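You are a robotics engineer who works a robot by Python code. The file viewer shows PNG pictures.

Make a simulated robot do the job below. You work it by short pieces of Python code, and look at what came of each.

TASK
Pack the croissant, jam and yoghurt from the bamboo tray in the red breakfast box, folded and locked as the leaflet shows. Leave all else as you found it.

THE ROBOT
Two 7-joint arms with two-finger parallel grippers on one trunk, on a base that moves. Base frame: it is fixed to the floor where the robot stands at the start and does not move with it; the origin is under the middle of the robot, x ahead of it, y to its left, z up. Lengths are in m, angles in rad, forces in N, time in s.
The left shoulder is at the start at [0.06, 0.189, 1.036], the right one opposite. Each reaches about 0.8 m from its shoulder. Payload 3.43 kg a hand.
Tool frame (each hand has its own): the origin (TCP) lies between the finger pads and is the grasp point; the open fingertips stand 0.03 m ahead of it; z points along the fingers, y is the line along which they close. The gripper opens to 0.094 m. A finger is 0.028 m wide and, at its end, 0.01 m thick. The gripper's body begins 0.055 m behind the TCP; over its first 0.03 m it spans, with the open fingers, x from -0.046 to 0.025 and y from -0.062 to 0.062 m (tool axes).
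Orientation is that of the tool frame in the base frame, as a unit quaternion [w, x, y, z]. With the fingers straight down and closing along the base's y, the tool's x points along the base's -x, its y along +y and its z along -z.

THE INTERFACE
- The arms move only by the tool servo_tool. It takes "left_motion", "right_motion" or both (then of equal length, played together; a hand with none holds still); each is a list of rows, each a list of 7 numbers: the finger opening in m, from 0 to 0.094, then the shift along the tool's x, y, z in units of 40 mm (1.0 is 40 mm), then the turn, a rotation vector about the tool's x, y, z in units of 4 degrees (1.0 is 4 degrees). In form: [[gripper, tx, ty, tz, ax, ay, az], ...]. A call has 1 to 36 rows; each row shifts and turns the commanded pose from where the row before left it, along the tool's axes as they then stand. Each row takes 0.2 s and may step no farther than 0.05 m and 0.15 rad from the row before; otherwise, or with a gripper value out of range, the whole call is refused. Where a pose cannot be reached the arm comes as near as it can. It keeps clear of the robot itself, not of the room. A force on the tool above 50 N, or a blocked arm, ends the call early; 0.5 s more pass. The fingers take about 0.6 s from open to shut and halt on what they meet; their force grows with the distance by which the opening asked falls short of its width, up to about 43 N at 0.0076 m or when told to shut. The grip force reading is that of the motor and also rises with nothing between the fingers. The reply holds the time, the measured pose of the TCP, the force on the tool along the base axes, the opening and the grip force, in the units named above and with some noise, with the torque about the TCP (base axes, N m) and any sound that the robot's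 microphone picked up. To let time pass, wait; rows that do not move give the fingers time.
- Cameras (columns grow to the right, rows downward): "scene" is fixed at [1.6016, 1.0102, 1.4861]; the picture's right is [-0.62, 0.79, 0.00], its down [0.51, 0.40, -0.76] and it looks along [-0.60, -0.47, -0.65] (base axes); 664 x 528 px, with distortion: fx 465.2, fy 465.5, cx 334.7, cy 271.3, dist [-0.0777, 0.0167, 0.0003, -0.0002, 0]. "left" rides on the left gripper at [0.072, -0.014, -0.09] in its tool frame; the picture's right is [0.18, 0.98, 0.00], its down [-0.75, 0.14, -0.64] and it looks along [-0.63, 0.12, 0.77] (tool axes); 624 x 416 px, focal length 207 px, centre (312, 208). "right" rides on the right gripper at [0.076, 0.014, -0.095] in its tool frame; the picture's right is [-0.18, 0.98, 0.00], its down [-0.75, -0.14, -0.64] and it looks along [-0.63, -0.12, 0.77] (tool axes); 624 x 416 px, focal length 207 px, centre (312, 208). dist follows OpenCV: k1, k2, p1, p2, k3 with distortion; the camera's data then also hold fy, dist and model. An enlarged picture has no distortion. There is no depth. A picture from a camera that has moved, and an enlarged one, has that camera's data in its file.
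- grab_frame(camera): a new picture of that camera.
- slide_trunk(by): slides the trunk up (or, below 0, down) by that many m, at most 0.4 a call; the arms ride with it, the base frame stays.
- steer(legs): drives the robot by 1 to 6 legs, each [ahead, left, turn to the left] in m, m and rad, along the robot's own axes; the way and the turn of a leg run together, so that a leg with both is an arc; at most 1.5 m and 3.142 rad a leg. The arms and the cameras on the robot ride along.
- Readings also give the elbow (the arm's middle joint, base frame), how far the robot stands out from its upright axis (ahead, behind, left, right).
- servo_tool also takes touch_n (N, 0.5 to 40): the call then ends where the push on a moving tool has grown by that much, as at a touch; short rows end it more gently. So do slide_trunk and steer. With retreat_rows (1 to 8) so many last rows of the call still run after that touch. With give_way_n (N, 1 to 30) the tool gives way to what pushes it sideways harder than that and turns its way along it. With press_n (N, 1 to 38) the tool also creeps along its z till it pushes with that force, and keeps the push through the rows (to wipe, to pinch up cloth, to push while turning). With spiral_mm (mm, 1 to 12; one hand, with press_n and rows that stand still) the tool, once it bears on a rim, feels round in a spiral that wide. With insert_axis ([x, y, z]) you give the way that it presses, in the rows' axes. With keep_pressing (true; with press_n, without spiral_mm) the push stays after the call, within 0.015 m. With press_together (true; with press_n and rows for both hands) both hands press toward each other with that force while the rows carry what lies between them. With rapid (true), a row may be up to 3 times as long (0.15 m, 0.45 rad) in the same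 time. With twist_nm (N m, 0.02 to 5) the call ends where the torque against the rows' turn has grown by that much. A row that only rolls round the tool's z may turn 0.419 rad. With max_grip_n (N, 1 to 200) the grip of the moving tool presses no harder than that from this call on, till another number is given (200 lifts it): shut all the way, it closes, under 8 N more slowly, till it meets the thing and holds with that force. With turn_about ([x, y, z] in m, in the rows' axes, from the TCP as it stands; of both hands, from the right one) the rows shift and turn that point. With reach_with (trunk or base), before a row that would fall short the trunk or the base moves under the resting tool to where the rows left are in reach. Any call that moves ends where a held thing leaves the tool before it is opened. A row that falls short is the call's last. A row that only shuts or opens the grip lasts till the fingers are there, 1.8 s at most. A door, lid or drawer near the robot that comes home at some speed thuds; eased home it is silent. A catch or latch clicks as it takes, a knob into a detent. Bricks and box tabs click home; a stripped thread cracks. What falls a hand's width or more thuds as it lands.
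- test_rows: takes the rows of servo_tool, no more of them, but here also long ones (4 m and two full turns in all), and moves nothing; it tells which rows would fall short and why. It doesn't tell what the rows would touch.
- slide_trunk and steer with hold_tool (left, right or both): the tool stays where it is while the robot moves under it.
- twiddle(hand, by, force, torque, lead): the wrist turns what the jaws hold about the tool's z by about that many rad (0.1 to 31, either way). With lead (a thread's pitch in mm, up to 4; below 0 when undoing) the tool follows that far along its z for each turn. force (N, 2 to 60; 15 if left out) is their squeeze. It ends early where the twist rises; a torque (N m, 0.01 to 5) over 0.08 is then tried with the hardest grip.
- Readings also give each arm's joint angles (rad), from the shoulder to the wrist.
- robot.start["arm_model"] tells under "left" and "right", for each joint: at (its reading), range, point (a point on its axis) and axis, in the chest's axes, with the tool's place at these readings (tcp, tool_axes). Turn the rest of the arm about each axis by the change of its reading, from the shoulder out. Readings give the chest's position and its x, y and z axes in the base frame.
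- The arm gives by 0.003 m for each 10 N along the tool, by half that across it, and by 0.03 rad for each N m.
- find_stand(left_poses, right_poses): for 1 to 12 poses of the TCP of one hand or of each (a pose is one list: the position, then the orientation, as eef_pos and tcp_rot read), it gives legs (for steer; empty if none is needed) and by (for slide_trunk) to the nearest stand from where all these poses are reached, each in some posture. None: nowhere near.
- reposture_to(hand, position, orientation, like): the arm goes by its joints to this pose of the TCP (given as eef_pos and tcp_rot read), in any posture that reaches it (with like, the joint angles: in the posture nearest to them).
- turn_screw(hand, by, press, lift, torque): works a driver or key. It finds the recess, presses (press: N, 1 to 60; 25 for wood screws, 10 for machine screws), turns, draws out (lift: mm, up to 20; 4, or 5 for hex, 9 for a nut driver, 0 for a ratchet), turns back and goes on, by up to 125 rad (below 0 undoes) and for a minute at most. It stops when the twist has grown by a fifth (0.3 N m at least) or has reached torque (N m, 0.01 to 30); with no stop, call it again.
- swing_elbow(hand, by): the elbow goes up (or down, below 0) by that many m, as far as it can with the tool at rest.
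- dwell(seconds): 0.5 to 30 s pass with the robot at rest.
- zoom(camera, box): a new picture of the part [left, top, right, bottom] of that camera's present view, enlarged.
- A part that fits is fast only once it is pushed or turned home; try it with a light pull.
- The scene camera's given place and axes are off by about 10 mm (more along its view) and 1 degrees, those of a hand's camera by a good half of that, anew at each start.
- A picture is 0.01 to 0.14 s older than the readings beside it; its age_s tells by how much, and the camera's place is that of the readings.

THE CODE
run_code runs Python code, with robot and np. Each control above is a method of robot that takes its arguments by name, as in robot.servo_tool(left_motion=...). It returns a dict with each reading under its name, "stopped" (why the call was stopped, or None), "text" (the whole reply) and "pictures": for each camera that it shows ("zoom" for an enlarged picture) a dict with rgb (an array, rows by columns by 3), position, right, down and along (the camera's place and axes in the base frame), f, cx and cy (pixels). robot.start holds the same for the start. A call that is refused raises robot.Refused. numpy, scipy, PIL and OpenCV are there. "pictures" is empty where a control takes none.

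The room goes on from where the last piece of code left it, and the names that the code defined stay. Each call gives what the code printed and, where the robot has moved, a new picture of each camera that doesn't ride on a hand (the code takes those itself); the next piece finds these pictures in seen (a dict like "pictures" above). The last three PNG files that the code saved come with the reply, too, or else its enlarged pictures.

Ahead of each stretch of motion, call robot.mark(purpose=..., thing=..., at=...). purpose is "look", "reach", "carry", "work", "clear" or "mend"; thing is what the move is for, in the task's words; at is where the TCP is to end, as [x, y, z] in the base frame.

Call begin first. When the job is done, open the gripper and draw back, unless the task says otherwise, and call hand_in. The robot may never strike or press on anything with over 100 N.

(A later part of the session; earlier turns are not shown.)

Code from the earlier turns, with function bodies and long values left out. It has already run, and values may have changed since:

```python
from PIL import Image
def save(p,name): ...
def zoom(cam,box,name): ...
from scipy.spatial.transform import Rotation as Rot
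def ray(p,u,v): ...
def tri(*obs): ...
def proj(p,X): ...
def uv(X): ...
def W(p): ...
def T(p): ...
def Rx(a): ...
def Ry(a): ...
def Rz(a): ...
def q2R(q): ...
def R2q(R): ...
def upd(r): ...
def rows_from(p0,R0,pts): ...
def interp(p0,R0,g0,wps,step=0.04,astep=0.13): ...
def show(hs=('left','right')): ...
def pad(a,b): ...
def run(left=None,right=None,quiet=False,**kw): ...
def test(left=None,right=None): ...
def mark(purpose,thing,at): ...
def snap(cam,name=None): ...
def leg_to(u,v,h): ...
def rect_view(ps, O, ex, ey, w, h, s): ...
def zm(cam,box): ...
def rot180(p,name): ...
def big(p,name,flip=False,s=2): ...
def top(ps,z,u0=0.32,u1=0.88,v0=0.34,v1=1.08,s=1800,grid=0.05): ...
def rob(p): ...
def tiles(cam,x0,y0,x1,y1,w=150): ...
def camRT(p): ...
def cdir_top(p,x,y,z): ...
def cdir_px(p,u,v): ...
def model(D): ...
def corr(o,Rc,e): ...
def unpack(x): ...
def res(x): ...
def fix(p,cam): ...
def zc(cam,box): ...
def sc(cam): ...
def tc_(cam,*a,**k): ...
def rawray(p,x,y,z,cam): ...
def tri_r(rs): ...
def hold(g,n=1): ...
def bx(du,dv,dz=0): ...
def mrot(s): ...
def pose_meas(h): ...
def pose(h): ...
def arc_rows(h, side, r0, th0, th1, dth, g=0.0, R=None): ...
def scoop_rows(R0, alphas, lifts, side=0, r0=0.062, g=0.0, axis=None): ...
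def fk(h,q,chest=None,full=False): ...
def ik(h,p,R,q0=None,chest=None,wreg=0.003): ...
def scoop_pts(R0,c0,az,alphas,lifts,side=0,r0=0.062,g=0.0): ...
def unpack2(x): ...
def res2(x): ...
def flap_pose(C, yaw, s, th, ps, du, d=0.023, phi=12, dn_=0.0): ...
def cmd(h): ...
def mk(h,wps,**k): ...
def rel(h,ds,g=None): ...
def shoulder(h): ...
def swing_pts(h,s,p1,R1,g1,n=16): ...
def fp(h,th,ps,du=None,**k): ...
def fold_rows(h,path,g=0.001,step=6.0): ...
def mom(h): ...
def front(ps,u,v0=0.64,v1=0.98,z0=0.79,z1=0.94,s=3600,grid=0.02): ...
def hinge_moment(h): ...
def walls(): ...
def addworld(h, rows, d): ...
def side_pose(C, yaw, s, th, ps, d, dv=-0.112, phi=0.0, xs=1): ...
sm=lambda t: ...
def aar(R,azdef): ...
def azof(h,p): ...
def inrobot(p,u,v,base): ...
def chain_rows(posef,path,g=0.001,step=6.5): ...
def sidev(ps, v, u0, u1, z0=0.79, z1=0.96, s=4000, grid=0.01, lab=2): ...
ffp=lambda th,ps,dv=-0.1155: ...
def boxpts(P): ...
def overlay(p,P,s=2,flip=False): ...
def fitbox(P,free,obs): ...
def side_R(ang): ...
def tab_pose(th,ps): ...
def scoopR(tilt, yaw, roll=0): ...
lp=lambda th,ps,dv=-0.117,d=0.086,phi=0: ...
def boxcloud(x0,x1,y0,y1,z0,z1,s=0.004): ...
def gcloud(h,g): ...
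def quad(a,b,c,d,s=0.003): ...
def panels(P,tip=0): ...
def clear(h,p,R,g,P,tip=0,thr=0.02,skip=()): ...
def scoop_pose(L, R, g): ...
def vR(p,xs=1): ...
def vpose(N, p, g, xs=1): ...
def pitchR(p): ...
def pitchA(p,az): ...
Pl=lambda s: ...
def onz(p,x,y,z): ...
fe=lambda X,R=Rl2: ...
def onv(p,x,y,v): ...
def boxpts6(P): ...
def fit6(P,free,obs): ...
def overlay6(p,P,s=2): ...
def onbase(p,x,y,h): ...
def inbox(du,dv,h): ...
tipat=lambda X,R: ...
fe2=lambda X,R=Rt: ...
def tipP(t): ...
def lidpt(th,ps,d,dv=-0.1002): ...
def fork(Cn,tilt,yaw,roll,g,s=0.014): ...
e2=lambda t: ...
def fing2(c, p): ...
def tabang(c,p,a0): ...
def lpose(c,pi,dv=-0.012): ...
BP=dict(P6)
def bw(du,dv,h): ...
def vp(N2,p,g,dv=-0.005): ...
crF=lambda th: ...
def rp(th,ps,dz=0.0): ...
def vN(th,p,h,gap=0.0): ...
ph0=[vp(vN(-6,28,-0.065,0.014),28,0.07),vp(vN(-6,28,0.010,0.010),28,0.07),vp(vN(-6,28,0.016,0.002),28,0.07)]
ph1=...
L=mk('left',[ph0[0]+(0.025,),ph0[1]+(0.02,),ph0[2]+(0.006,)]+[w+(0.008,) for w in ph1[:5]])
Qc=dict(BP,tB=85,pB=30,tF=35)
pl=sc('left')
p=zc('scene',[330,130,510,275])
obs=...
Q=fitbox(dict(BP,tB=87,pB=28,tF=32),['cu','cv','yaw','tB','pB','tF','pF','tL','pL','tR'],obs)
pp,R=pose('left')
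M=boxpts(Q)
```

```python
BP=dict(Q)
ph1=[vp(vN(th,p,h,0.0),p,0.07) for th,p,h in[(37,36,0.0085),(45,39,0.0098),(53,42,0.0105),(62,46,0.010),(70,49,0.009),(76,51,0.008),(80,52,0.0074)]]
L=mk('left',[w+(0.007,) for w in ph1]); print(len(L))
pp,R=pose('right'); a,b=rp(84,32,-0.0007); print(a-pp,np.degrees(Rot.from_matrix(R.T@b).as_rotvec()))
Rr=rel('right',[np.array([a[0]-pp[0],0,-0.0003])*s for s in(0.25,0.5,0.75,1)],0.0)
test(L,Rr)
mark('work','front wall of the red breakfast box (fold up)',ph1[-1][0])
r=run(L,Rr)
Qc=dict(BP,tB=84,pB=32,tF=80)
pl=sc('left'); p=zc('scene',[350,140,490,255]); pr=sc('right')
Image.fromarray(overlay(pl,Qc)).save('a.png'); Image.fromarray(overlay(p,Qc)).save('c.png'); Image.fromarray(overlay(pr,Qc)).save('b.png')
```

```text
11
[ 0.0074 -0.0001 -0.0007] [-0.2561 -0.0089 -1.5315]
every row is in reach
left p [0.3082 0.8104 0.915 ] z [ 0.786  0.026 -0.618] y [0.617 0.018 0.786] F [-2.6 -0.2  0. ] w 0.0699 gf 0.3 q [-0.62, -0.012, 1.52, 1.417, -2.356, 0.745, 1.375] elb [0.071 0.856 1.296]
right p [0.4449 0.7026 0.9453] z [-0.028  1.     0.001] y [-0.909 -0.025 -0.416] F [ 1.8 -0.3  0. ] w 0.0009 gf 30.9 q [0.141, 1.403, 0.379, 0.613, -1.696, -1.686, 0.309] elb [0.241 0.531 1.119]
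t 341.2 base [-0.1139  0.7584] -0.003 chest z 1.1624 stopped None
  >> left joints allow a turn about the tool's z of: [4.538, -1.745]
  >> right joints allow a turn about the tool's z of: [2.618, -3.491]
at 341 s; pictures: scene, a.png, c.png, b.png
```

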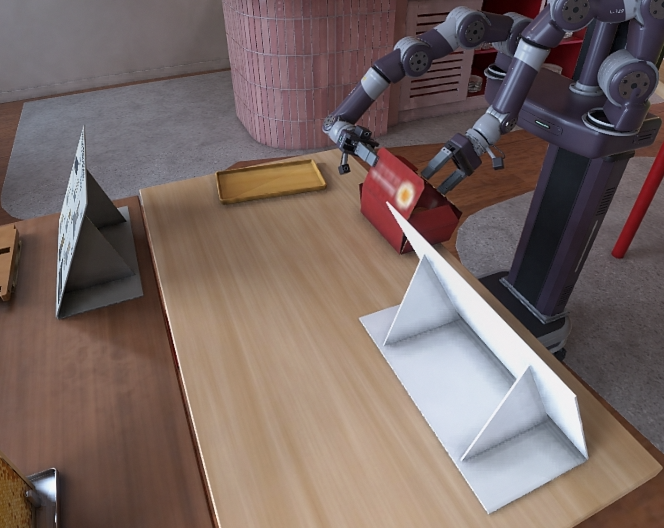

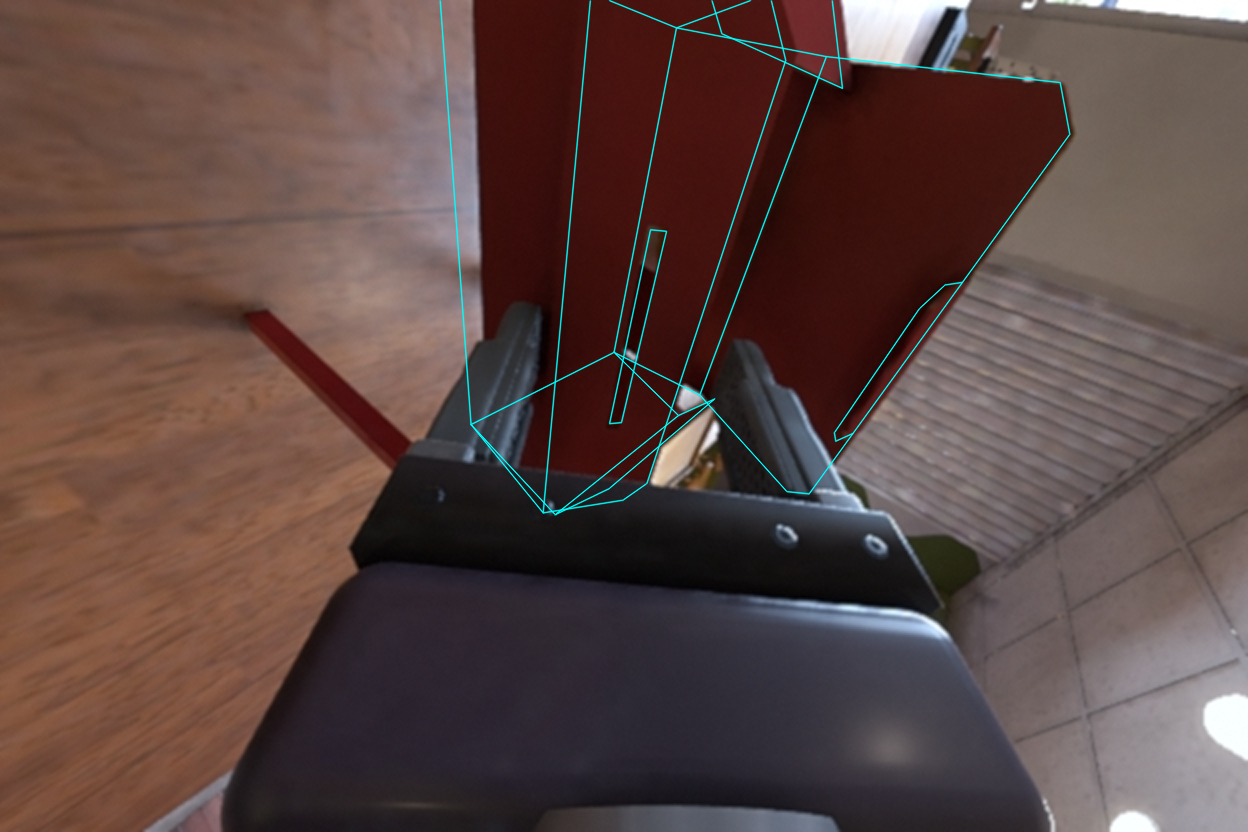

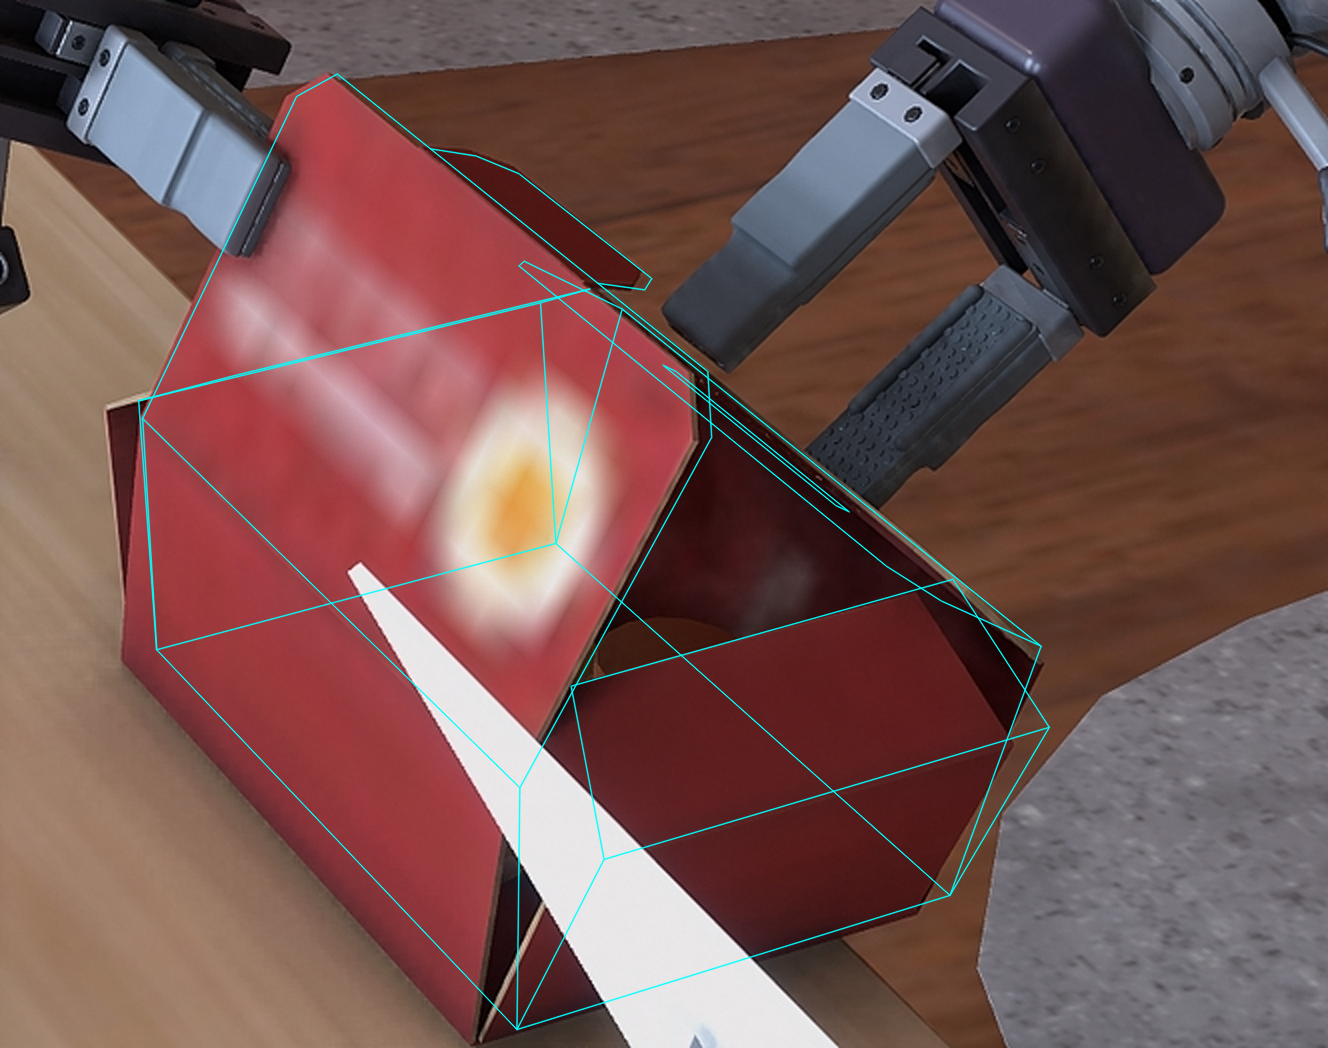

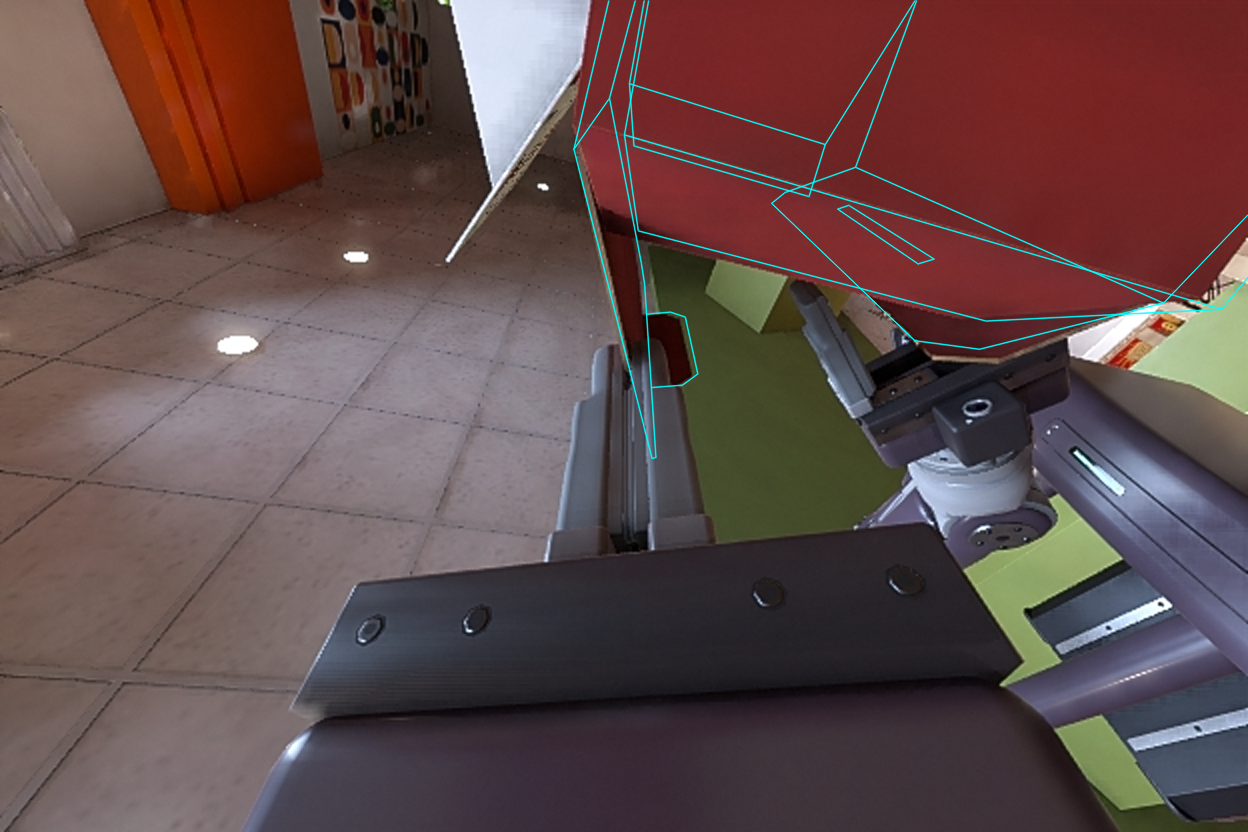

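```python
pz=zc('scene',[425,190,485,240]); big(pz,'a.png')
pz2=zc('left',[220,0,460,160]); big(pz2,'b.png')
obs=[(p,2,{'BL':(475,1044),'BR':(124,660),'FL':(917,913),'ffcL':(1043,663),'ff1L':(955,580),'crBR':(106,408),'tipFL':(916,594),'crFL':(1012,745),'lid2R':(330,75),'lid1R':(289,99),'lid2L':(692,377),'lid1L':(697,441)}),
     (pl,2,{'tipBL':(850,90),'sl2L':(662,228),'sl1L':(646,227),'lid1L':(1061,82),'lid2L':(1071,133)}),
     (pr,2,{'ff1R':(999,361),'ff2R':(932,357),'crBR':(579,127),'tipBR':(603,209)})]
Q=fitbox(dict(BP,tB=91,pB=24,tF=72),['cu','cv','yaw','tB','pB','tF','pF','tL','pL','tR','pR'],obs)
Image.fromarray(overlay(p,Q)).save('c.png')
pp,R=pose('left'); M=boxpts(Q); print('crease in left tool',R.T@((M['ffcL']+M['ffcR'])/2-pp),'flap tip',R.T@((M['ff2L']+M['ff2R'])/2-pp))
r=upd(robot.dwell(seconds=0.5)) if False else None
print(mom('left'),mom('right'))
```

```text
{'cu': 0.4053, 'cv': 0.8172, 'yaw': 1.2579, 'tL': 70.0982, 'pL': 72.3145, 'tR': 74.5662, 'pR': 75.8254, 'tF': 69.9932, 'pF': 65.6727, 'tB': 89.234, 'pB': 27.2225, 'xB': 83.5114} rms mm 0.62
crease in left tool [ 0.0046 -0.0311  0.0259] flap tip [0.0043 0.024  0.0331]
[-0.011  0.062 -0.04 ] [-0.085  0.011 -0.09 ]
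at 341 s; pictures: a.png, b.png, c.png
```

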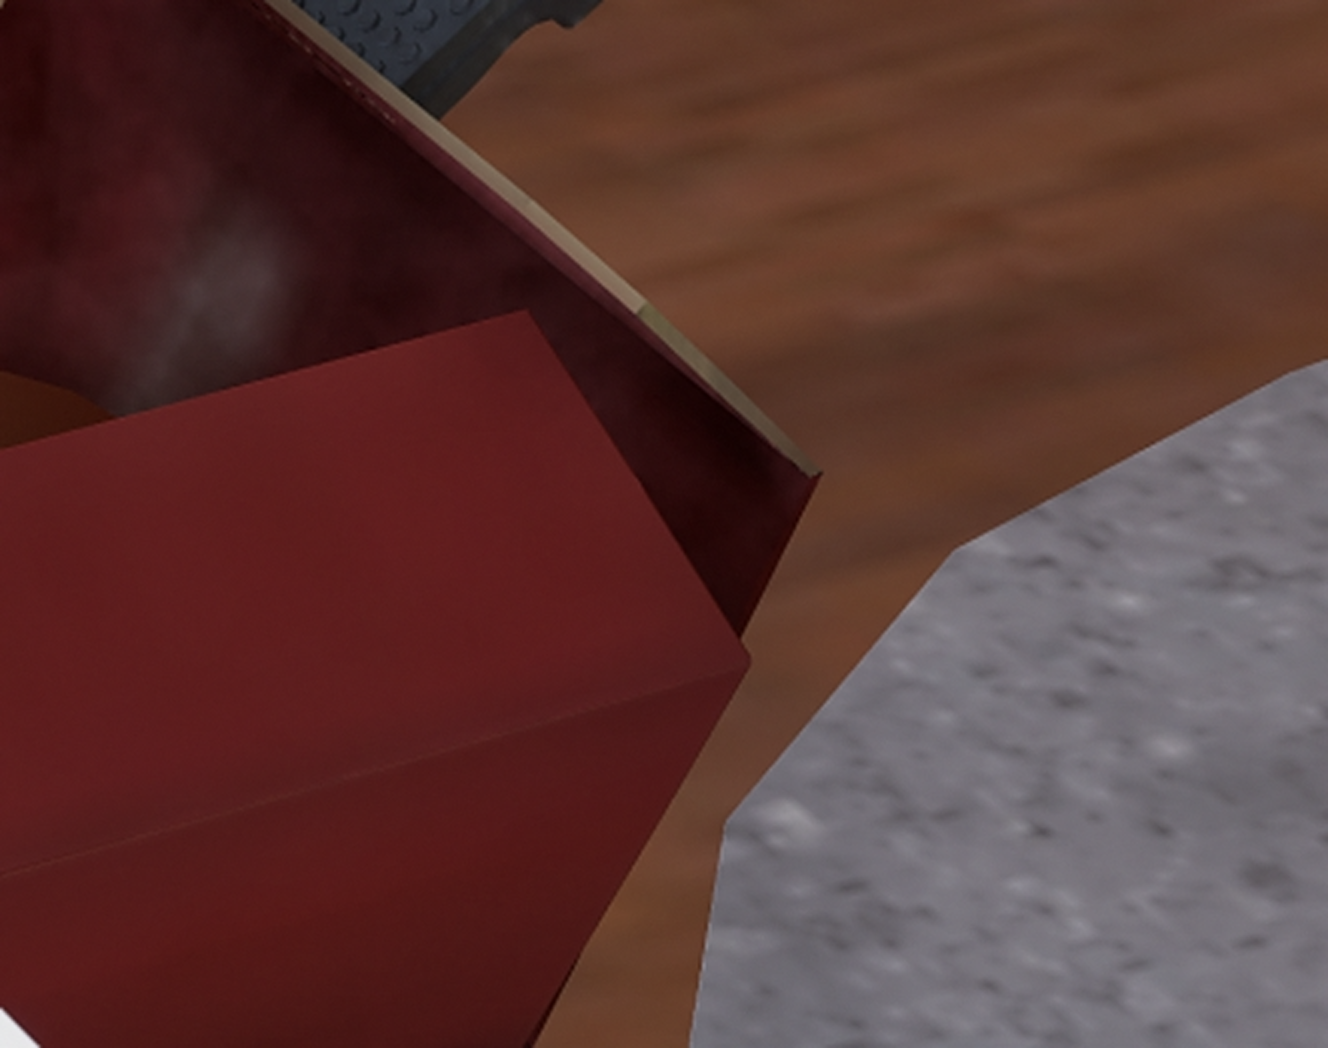

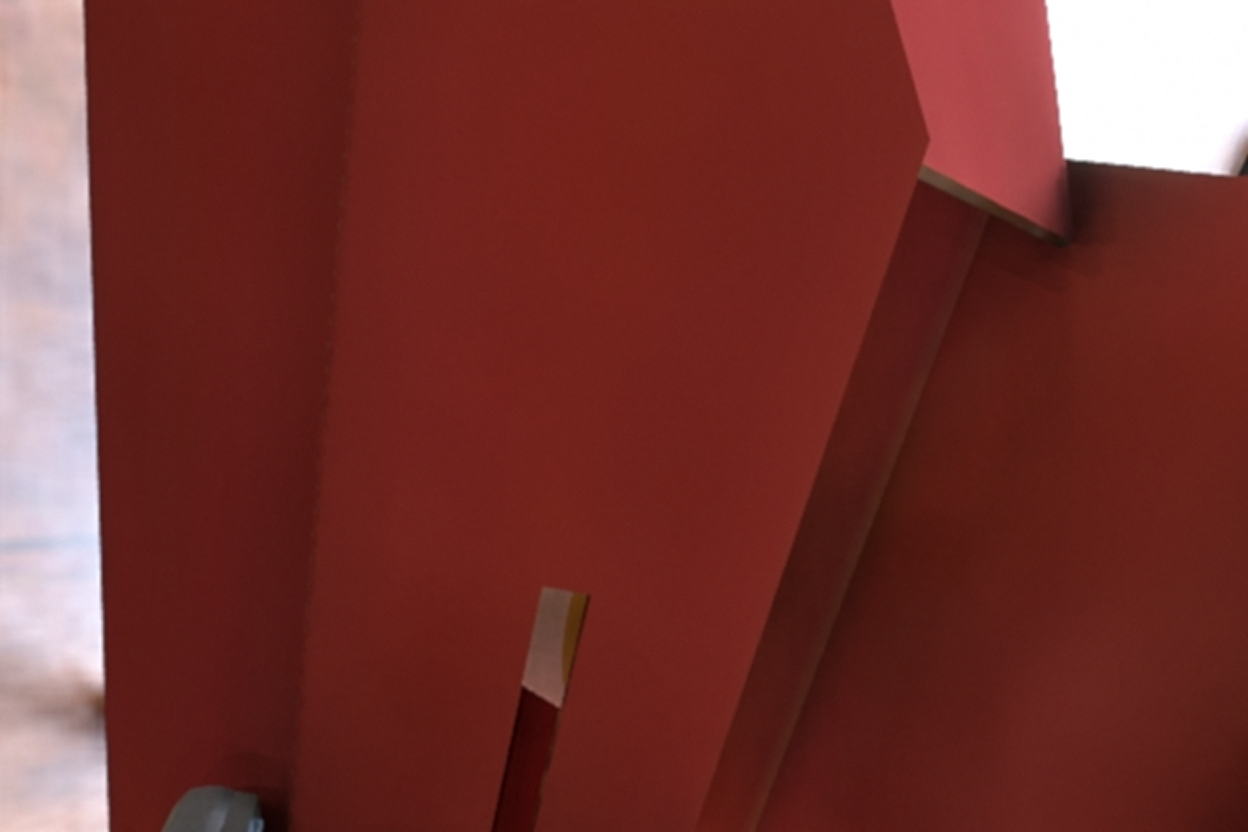

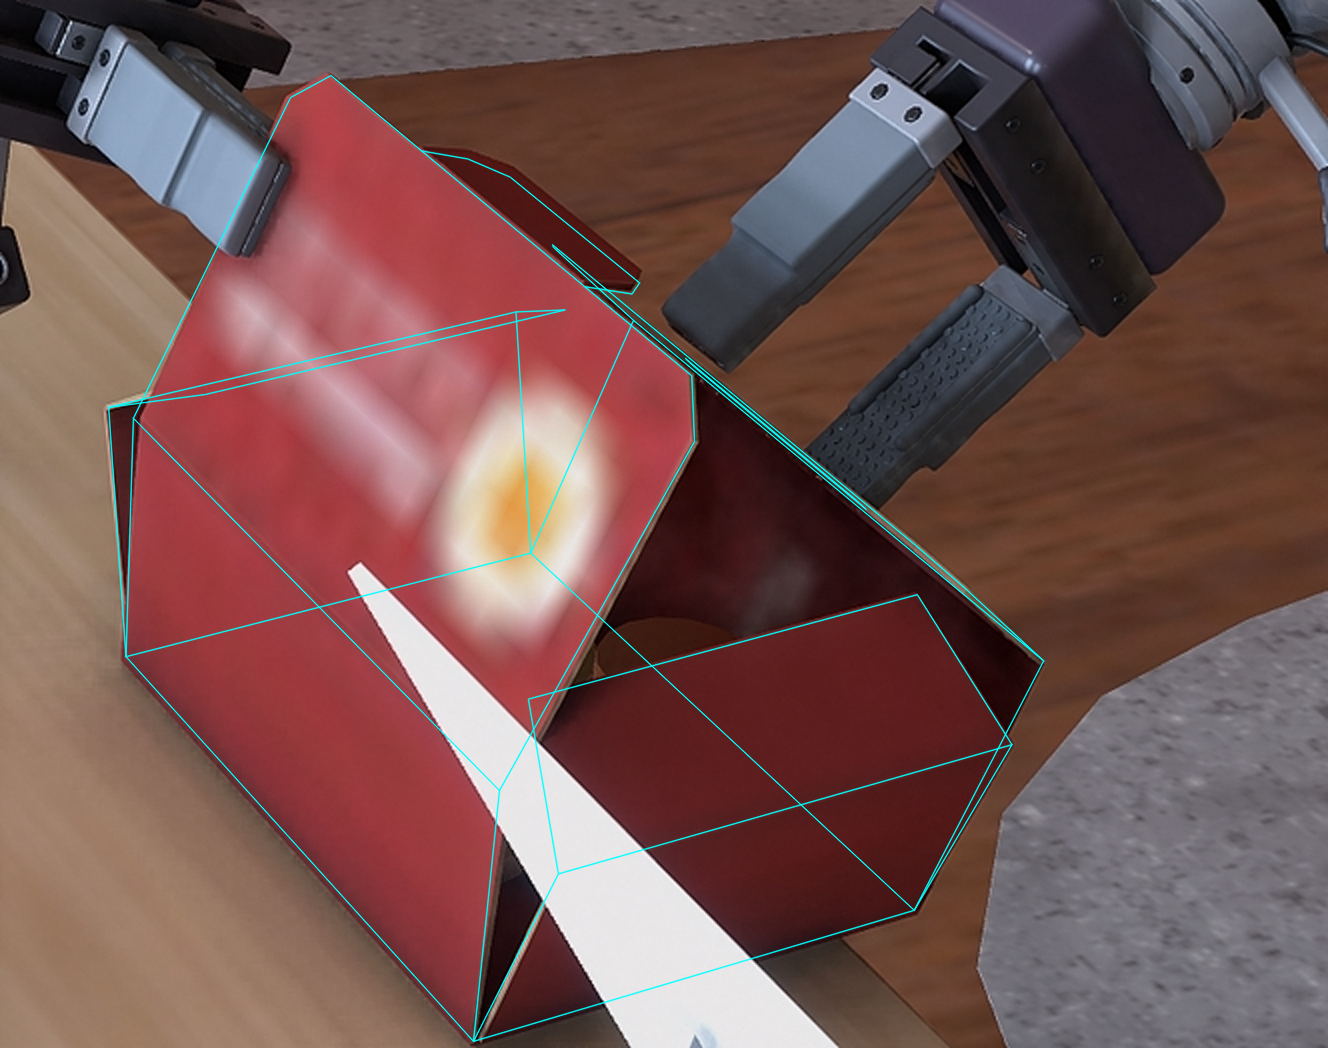

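```python
r=upd(robot.dwell(seconds=0.6)); show(); print(mom('left'),mom('right'))
pz=zc('right',[400,90,624,240]); big(pz,'a.png')
pz2=zc('left',[230,130,380,230]); big(pz2,'b.png')
```

```text
left p [0.3081 0.8104 0.9149] z [ 0.787  0.026 -0.617] y [0.617 0.018 0.787] F [-3.  -0.   0.3] w 0.0699 gf 0.7 q [-0.621, -0.012, 1.52, 1.417, -2.354, 0.747, 1.375] elb [0.071 0.856 1.296]
right p [0.4448 0.7025 0.9453] z [-0.028  1.     0.001] y [-0.909 -0.025 -0.417] F [ 1.  -0.8 -0.5] w 0.0009 gf 30.1 q [0.141, 1.403, 0.379, 0.613, -1.696, -1.686, 0.309] elb [0.241 0.531 1.119]
t 341.8 base [-0.1139  0.7584] -0.003 chest z 1.1624 stopped None
[-0.002  0.067 -0.07 ] [-0.076 -0.006 -0.09 ]
at 342 s; pictures: scene, a.png, b.png
```

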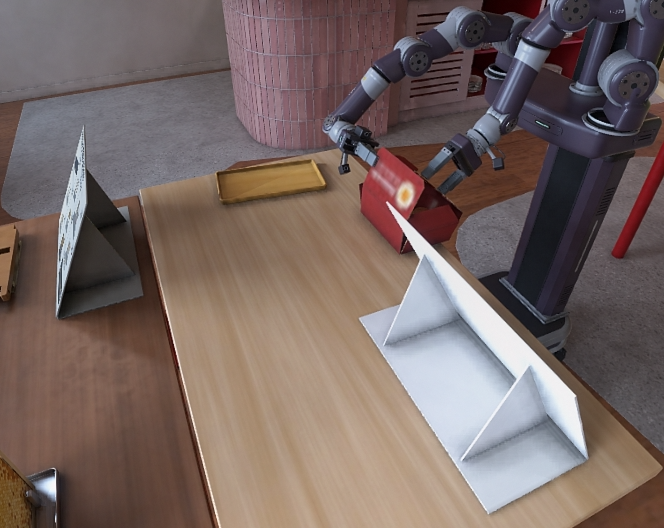

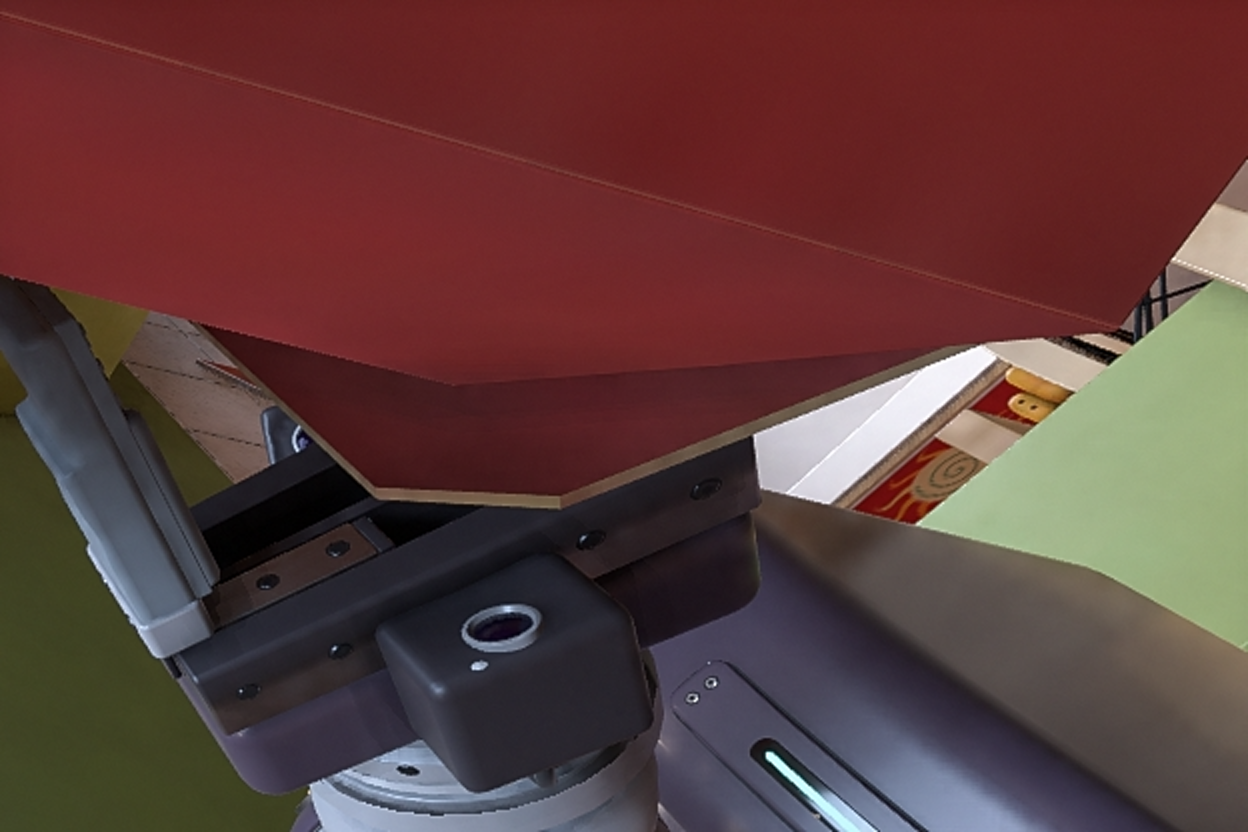

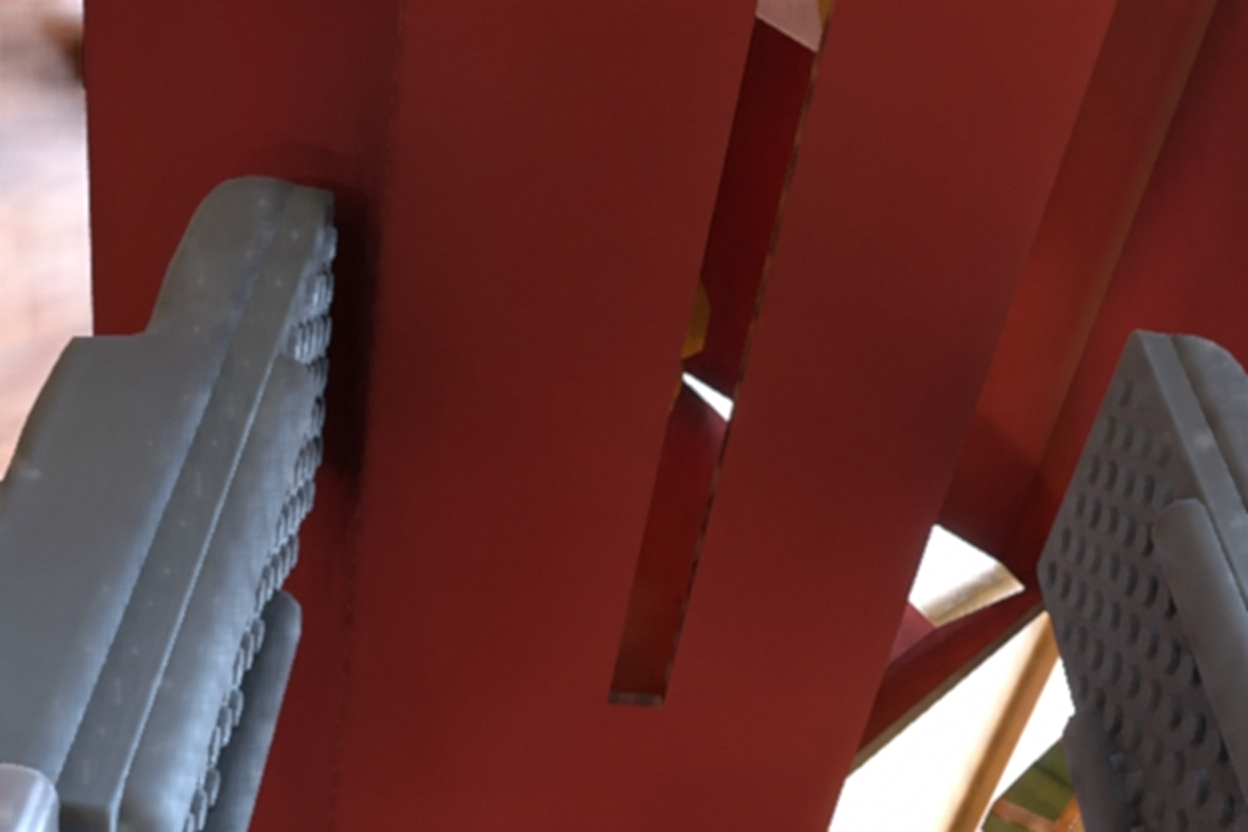

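```python
BP=dict(Q)
seq=[(72,52,0.0055,0.07),(75,52,0.006,0.07),(78,52,0.006,0.066),(79,52,0.006,0.058),(80,52,0.006,0.05),(81,52,0.006,0.043),(82,52,0.006,0.036),(83,52,0.0062,0.030)]
pts=[vp(vN(th,p,h,0.0),p,g) for th,p,h,g in seq]
p0,R0=pose('left'); print(pts[0][0]-p0)
L=hold(0.07,1)+rows_from(p0,R0,pts)
Rr=rel('right',[[0.001,0,-0.0006],[0.002,0,-0.0012]],0.0)
test(L,Rr)
mark('work','front wall and its slotted flap (fold over the side flaps)',pts[-1][0])
r=run(L,Rr); print(mom('left'),mom('right'))
Qc=dict(BP,tB=88,pB=28,tF=83,pF=58)
pl=sc('left'); p=zc('scene',[350,140,490,260]); pr=sc('right')
Image.fromarray(overlay(pl,Qc)).save('a.png'); Image.fromarray(overlay(p,Qc)).save('c.png'); Image.fromarray(overlay(pr,Qc)).save('b.png')
```

```text
[ 0.0029 -0.0003 -0.    ]
every row is in reach
left p [0.3126 0.8086 0.8991] z [ 0.788  0.019 -0.615] y [0.615 0.015 0.788] F [-4.2  0.9  3. ] w 0.0295 gf 2.0 q [-0.607, 0.047, 1.541, 1.349, -2.393, 0.752, 1.398] elb [0.079 0.855 1.283]
right p [0.4462 0.7047 0.9442] z [-0.028  1.    -0.   ] y [-0.908 -0.026 -0.418] F [0.2 0.1 2.5] w 0.0009 gf 30.9 q [0.141, 1.422, 0.365, 0.597, -1.693, -1.688, 0.316] elb [0.242 0.531 1.115]
t 344.0 base [-0.1139  0.7584] -0.003 chest z 1.1617 stopped None
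  >> left joints allow a turn about the tool's z of: [4.538, -1.571]
  >> right joints allow a turn about the tool's z of: [2.618, -3.491]
[-0.009  0.018  0.   ] [-0.101 -0.065 -0.16 ]
at 344 s; pictures: scene, a.png, c.png, b.png
```

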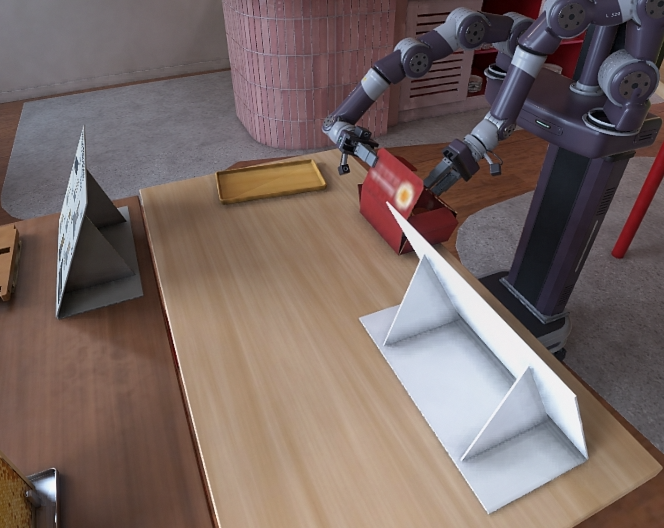

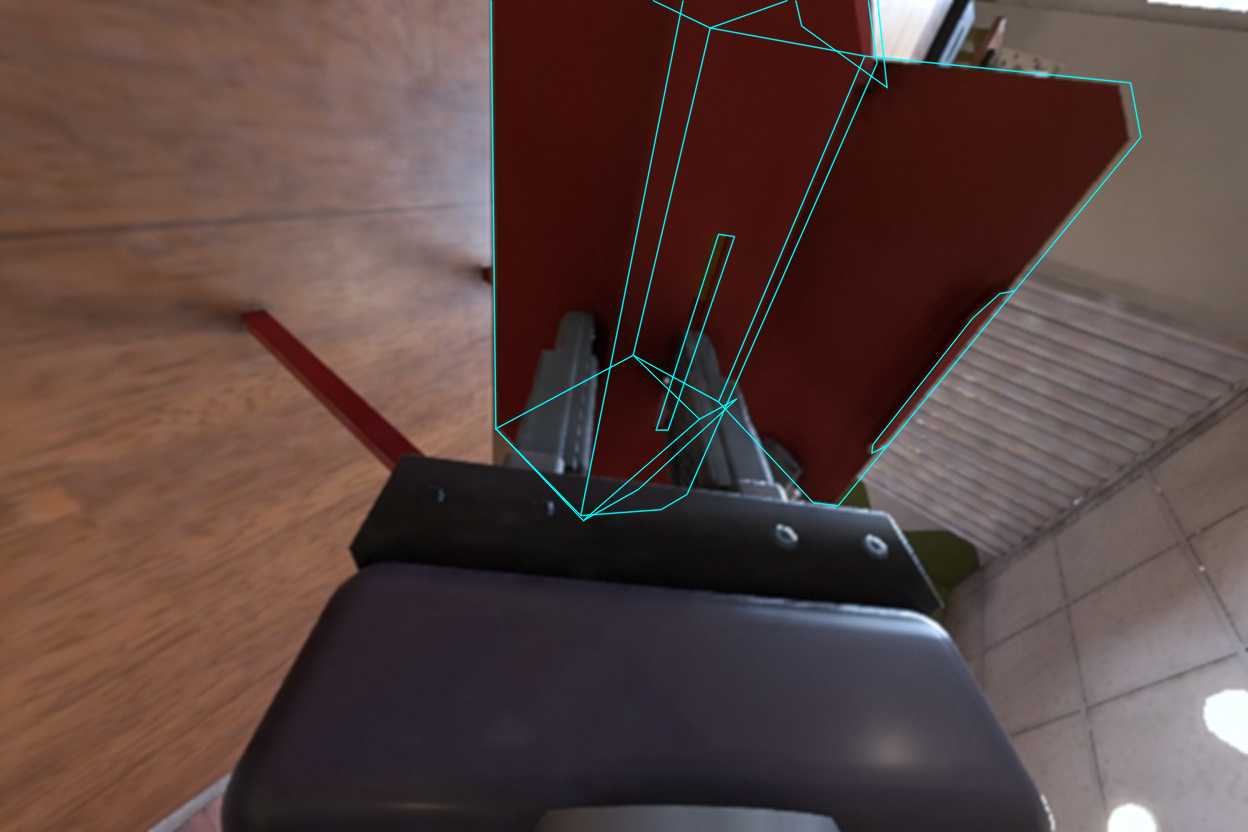

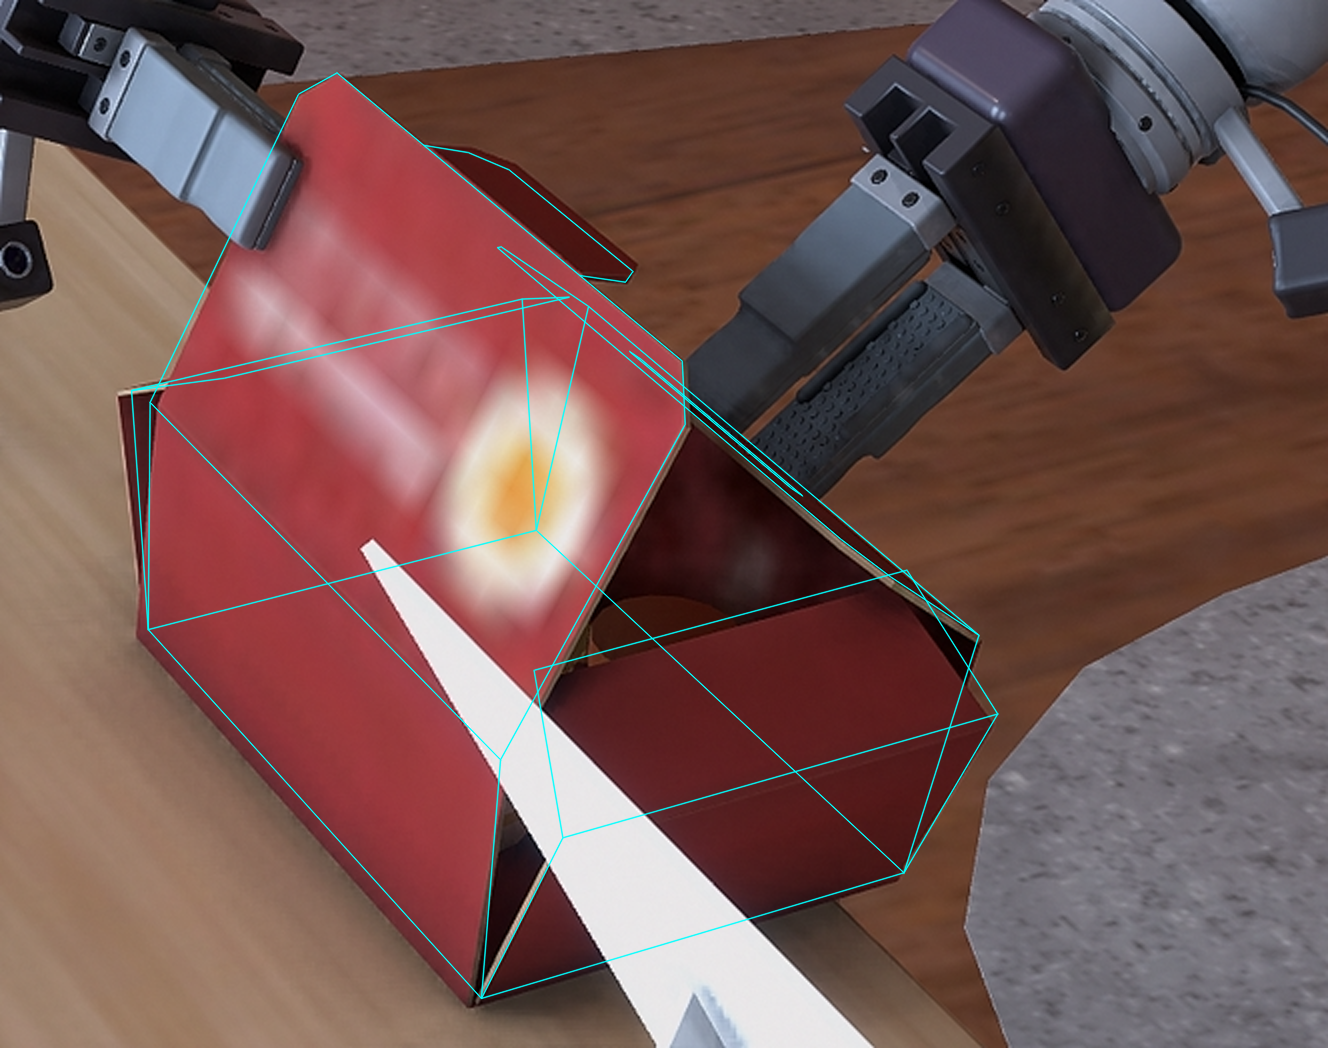

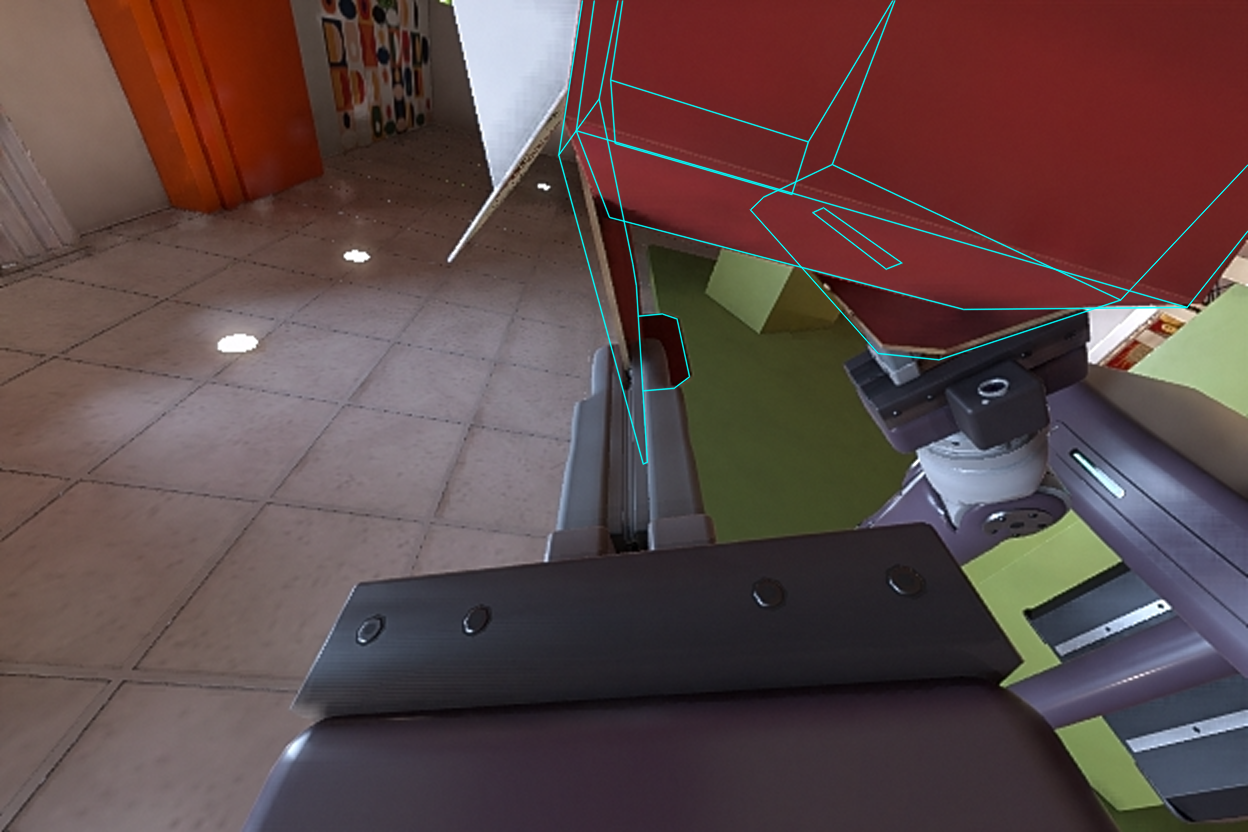

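```python
pz2=zc('left',[250,100,400,200]); big(pz2,'b.png')
obs=[(p,2,{'BL':(472,1005),'BR':(137,637),'FL':(897,879),'ffcL':(981,640),'crBR':(118,395),'tipFL':(889,584),'crFL':(990,726),'lid2R':(337,73),'lid1R':(299,95),'lid2L':(684,363),'lid1L':(688,427),'lidcR':(158,403)}),
     (pl,2,{'sl2L':(735,237),'sl1L':(719,235),'lid1L':(1119,86),'lid2L':(1129,139)}),
     (pr,2,{'ff1R':(942,355),'ff2R':(879,346),'crBR':(568,118),'tipBR':(597,197),'crFR':(1177,305)})]
Q=fitbox(dict(BP,tB=91,pB=24,tF=80,pF=65),['cu','cv','yaw','tB','pB','tF','pF','tL','pL','tR','pR'],obs)
Image.fromarray(overlay(p,Q)).save('c.png'); Image.fromarray(overlay(pl,Q)).save('a.png')
pp,R=pose('left'); M=boxpts(Q); print('crease in left tool',R.T@((M['ffcL']+M['ffcR'])/2-pp),'flap tip',R.T@((M['ff2L']+M['ff2R'])/2-pp))
pp,R=pose('right')
for k in('lidcR','lid1R','lid2R','lid2L'): print(k,M[k],'in tool',R.T@(M[k]-pp))
```

```text
{'cu': 0.4089, 'cv': 0.8176, 'yaw': 1.1499, 'tL': 68.771, 'pL': 79.7666, 'tR': 73.7273, 'pR': 81.857, 'tF': 80.3273, 'pF': 61.6447, 'tB': 90.5014, 'pB': 25.9559, 'xB': 83.5114} rms mm 0.74
crease in left tool [ 0.0071 -0.0079  0.0239] flap tip [0.0069 0.046  0.0373]
lidcR [0.4795 0.7188 0.8813] in tool [ 0.0712 -0.0043  0.0132]
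lid1R [0.4354 0.718  0.9699] in tool [-0.0277 -0.0013  0.0136]
lid2R [0.43   0.7296 0.9803] in tool [-0.0394 -0.001   0.0253]
lid2L [0.4265 0.9065 0.9803] in tool [-0.0388 -0.0023  0.2023]
at 344 s; pictures: b.png, c.png, a.png
```

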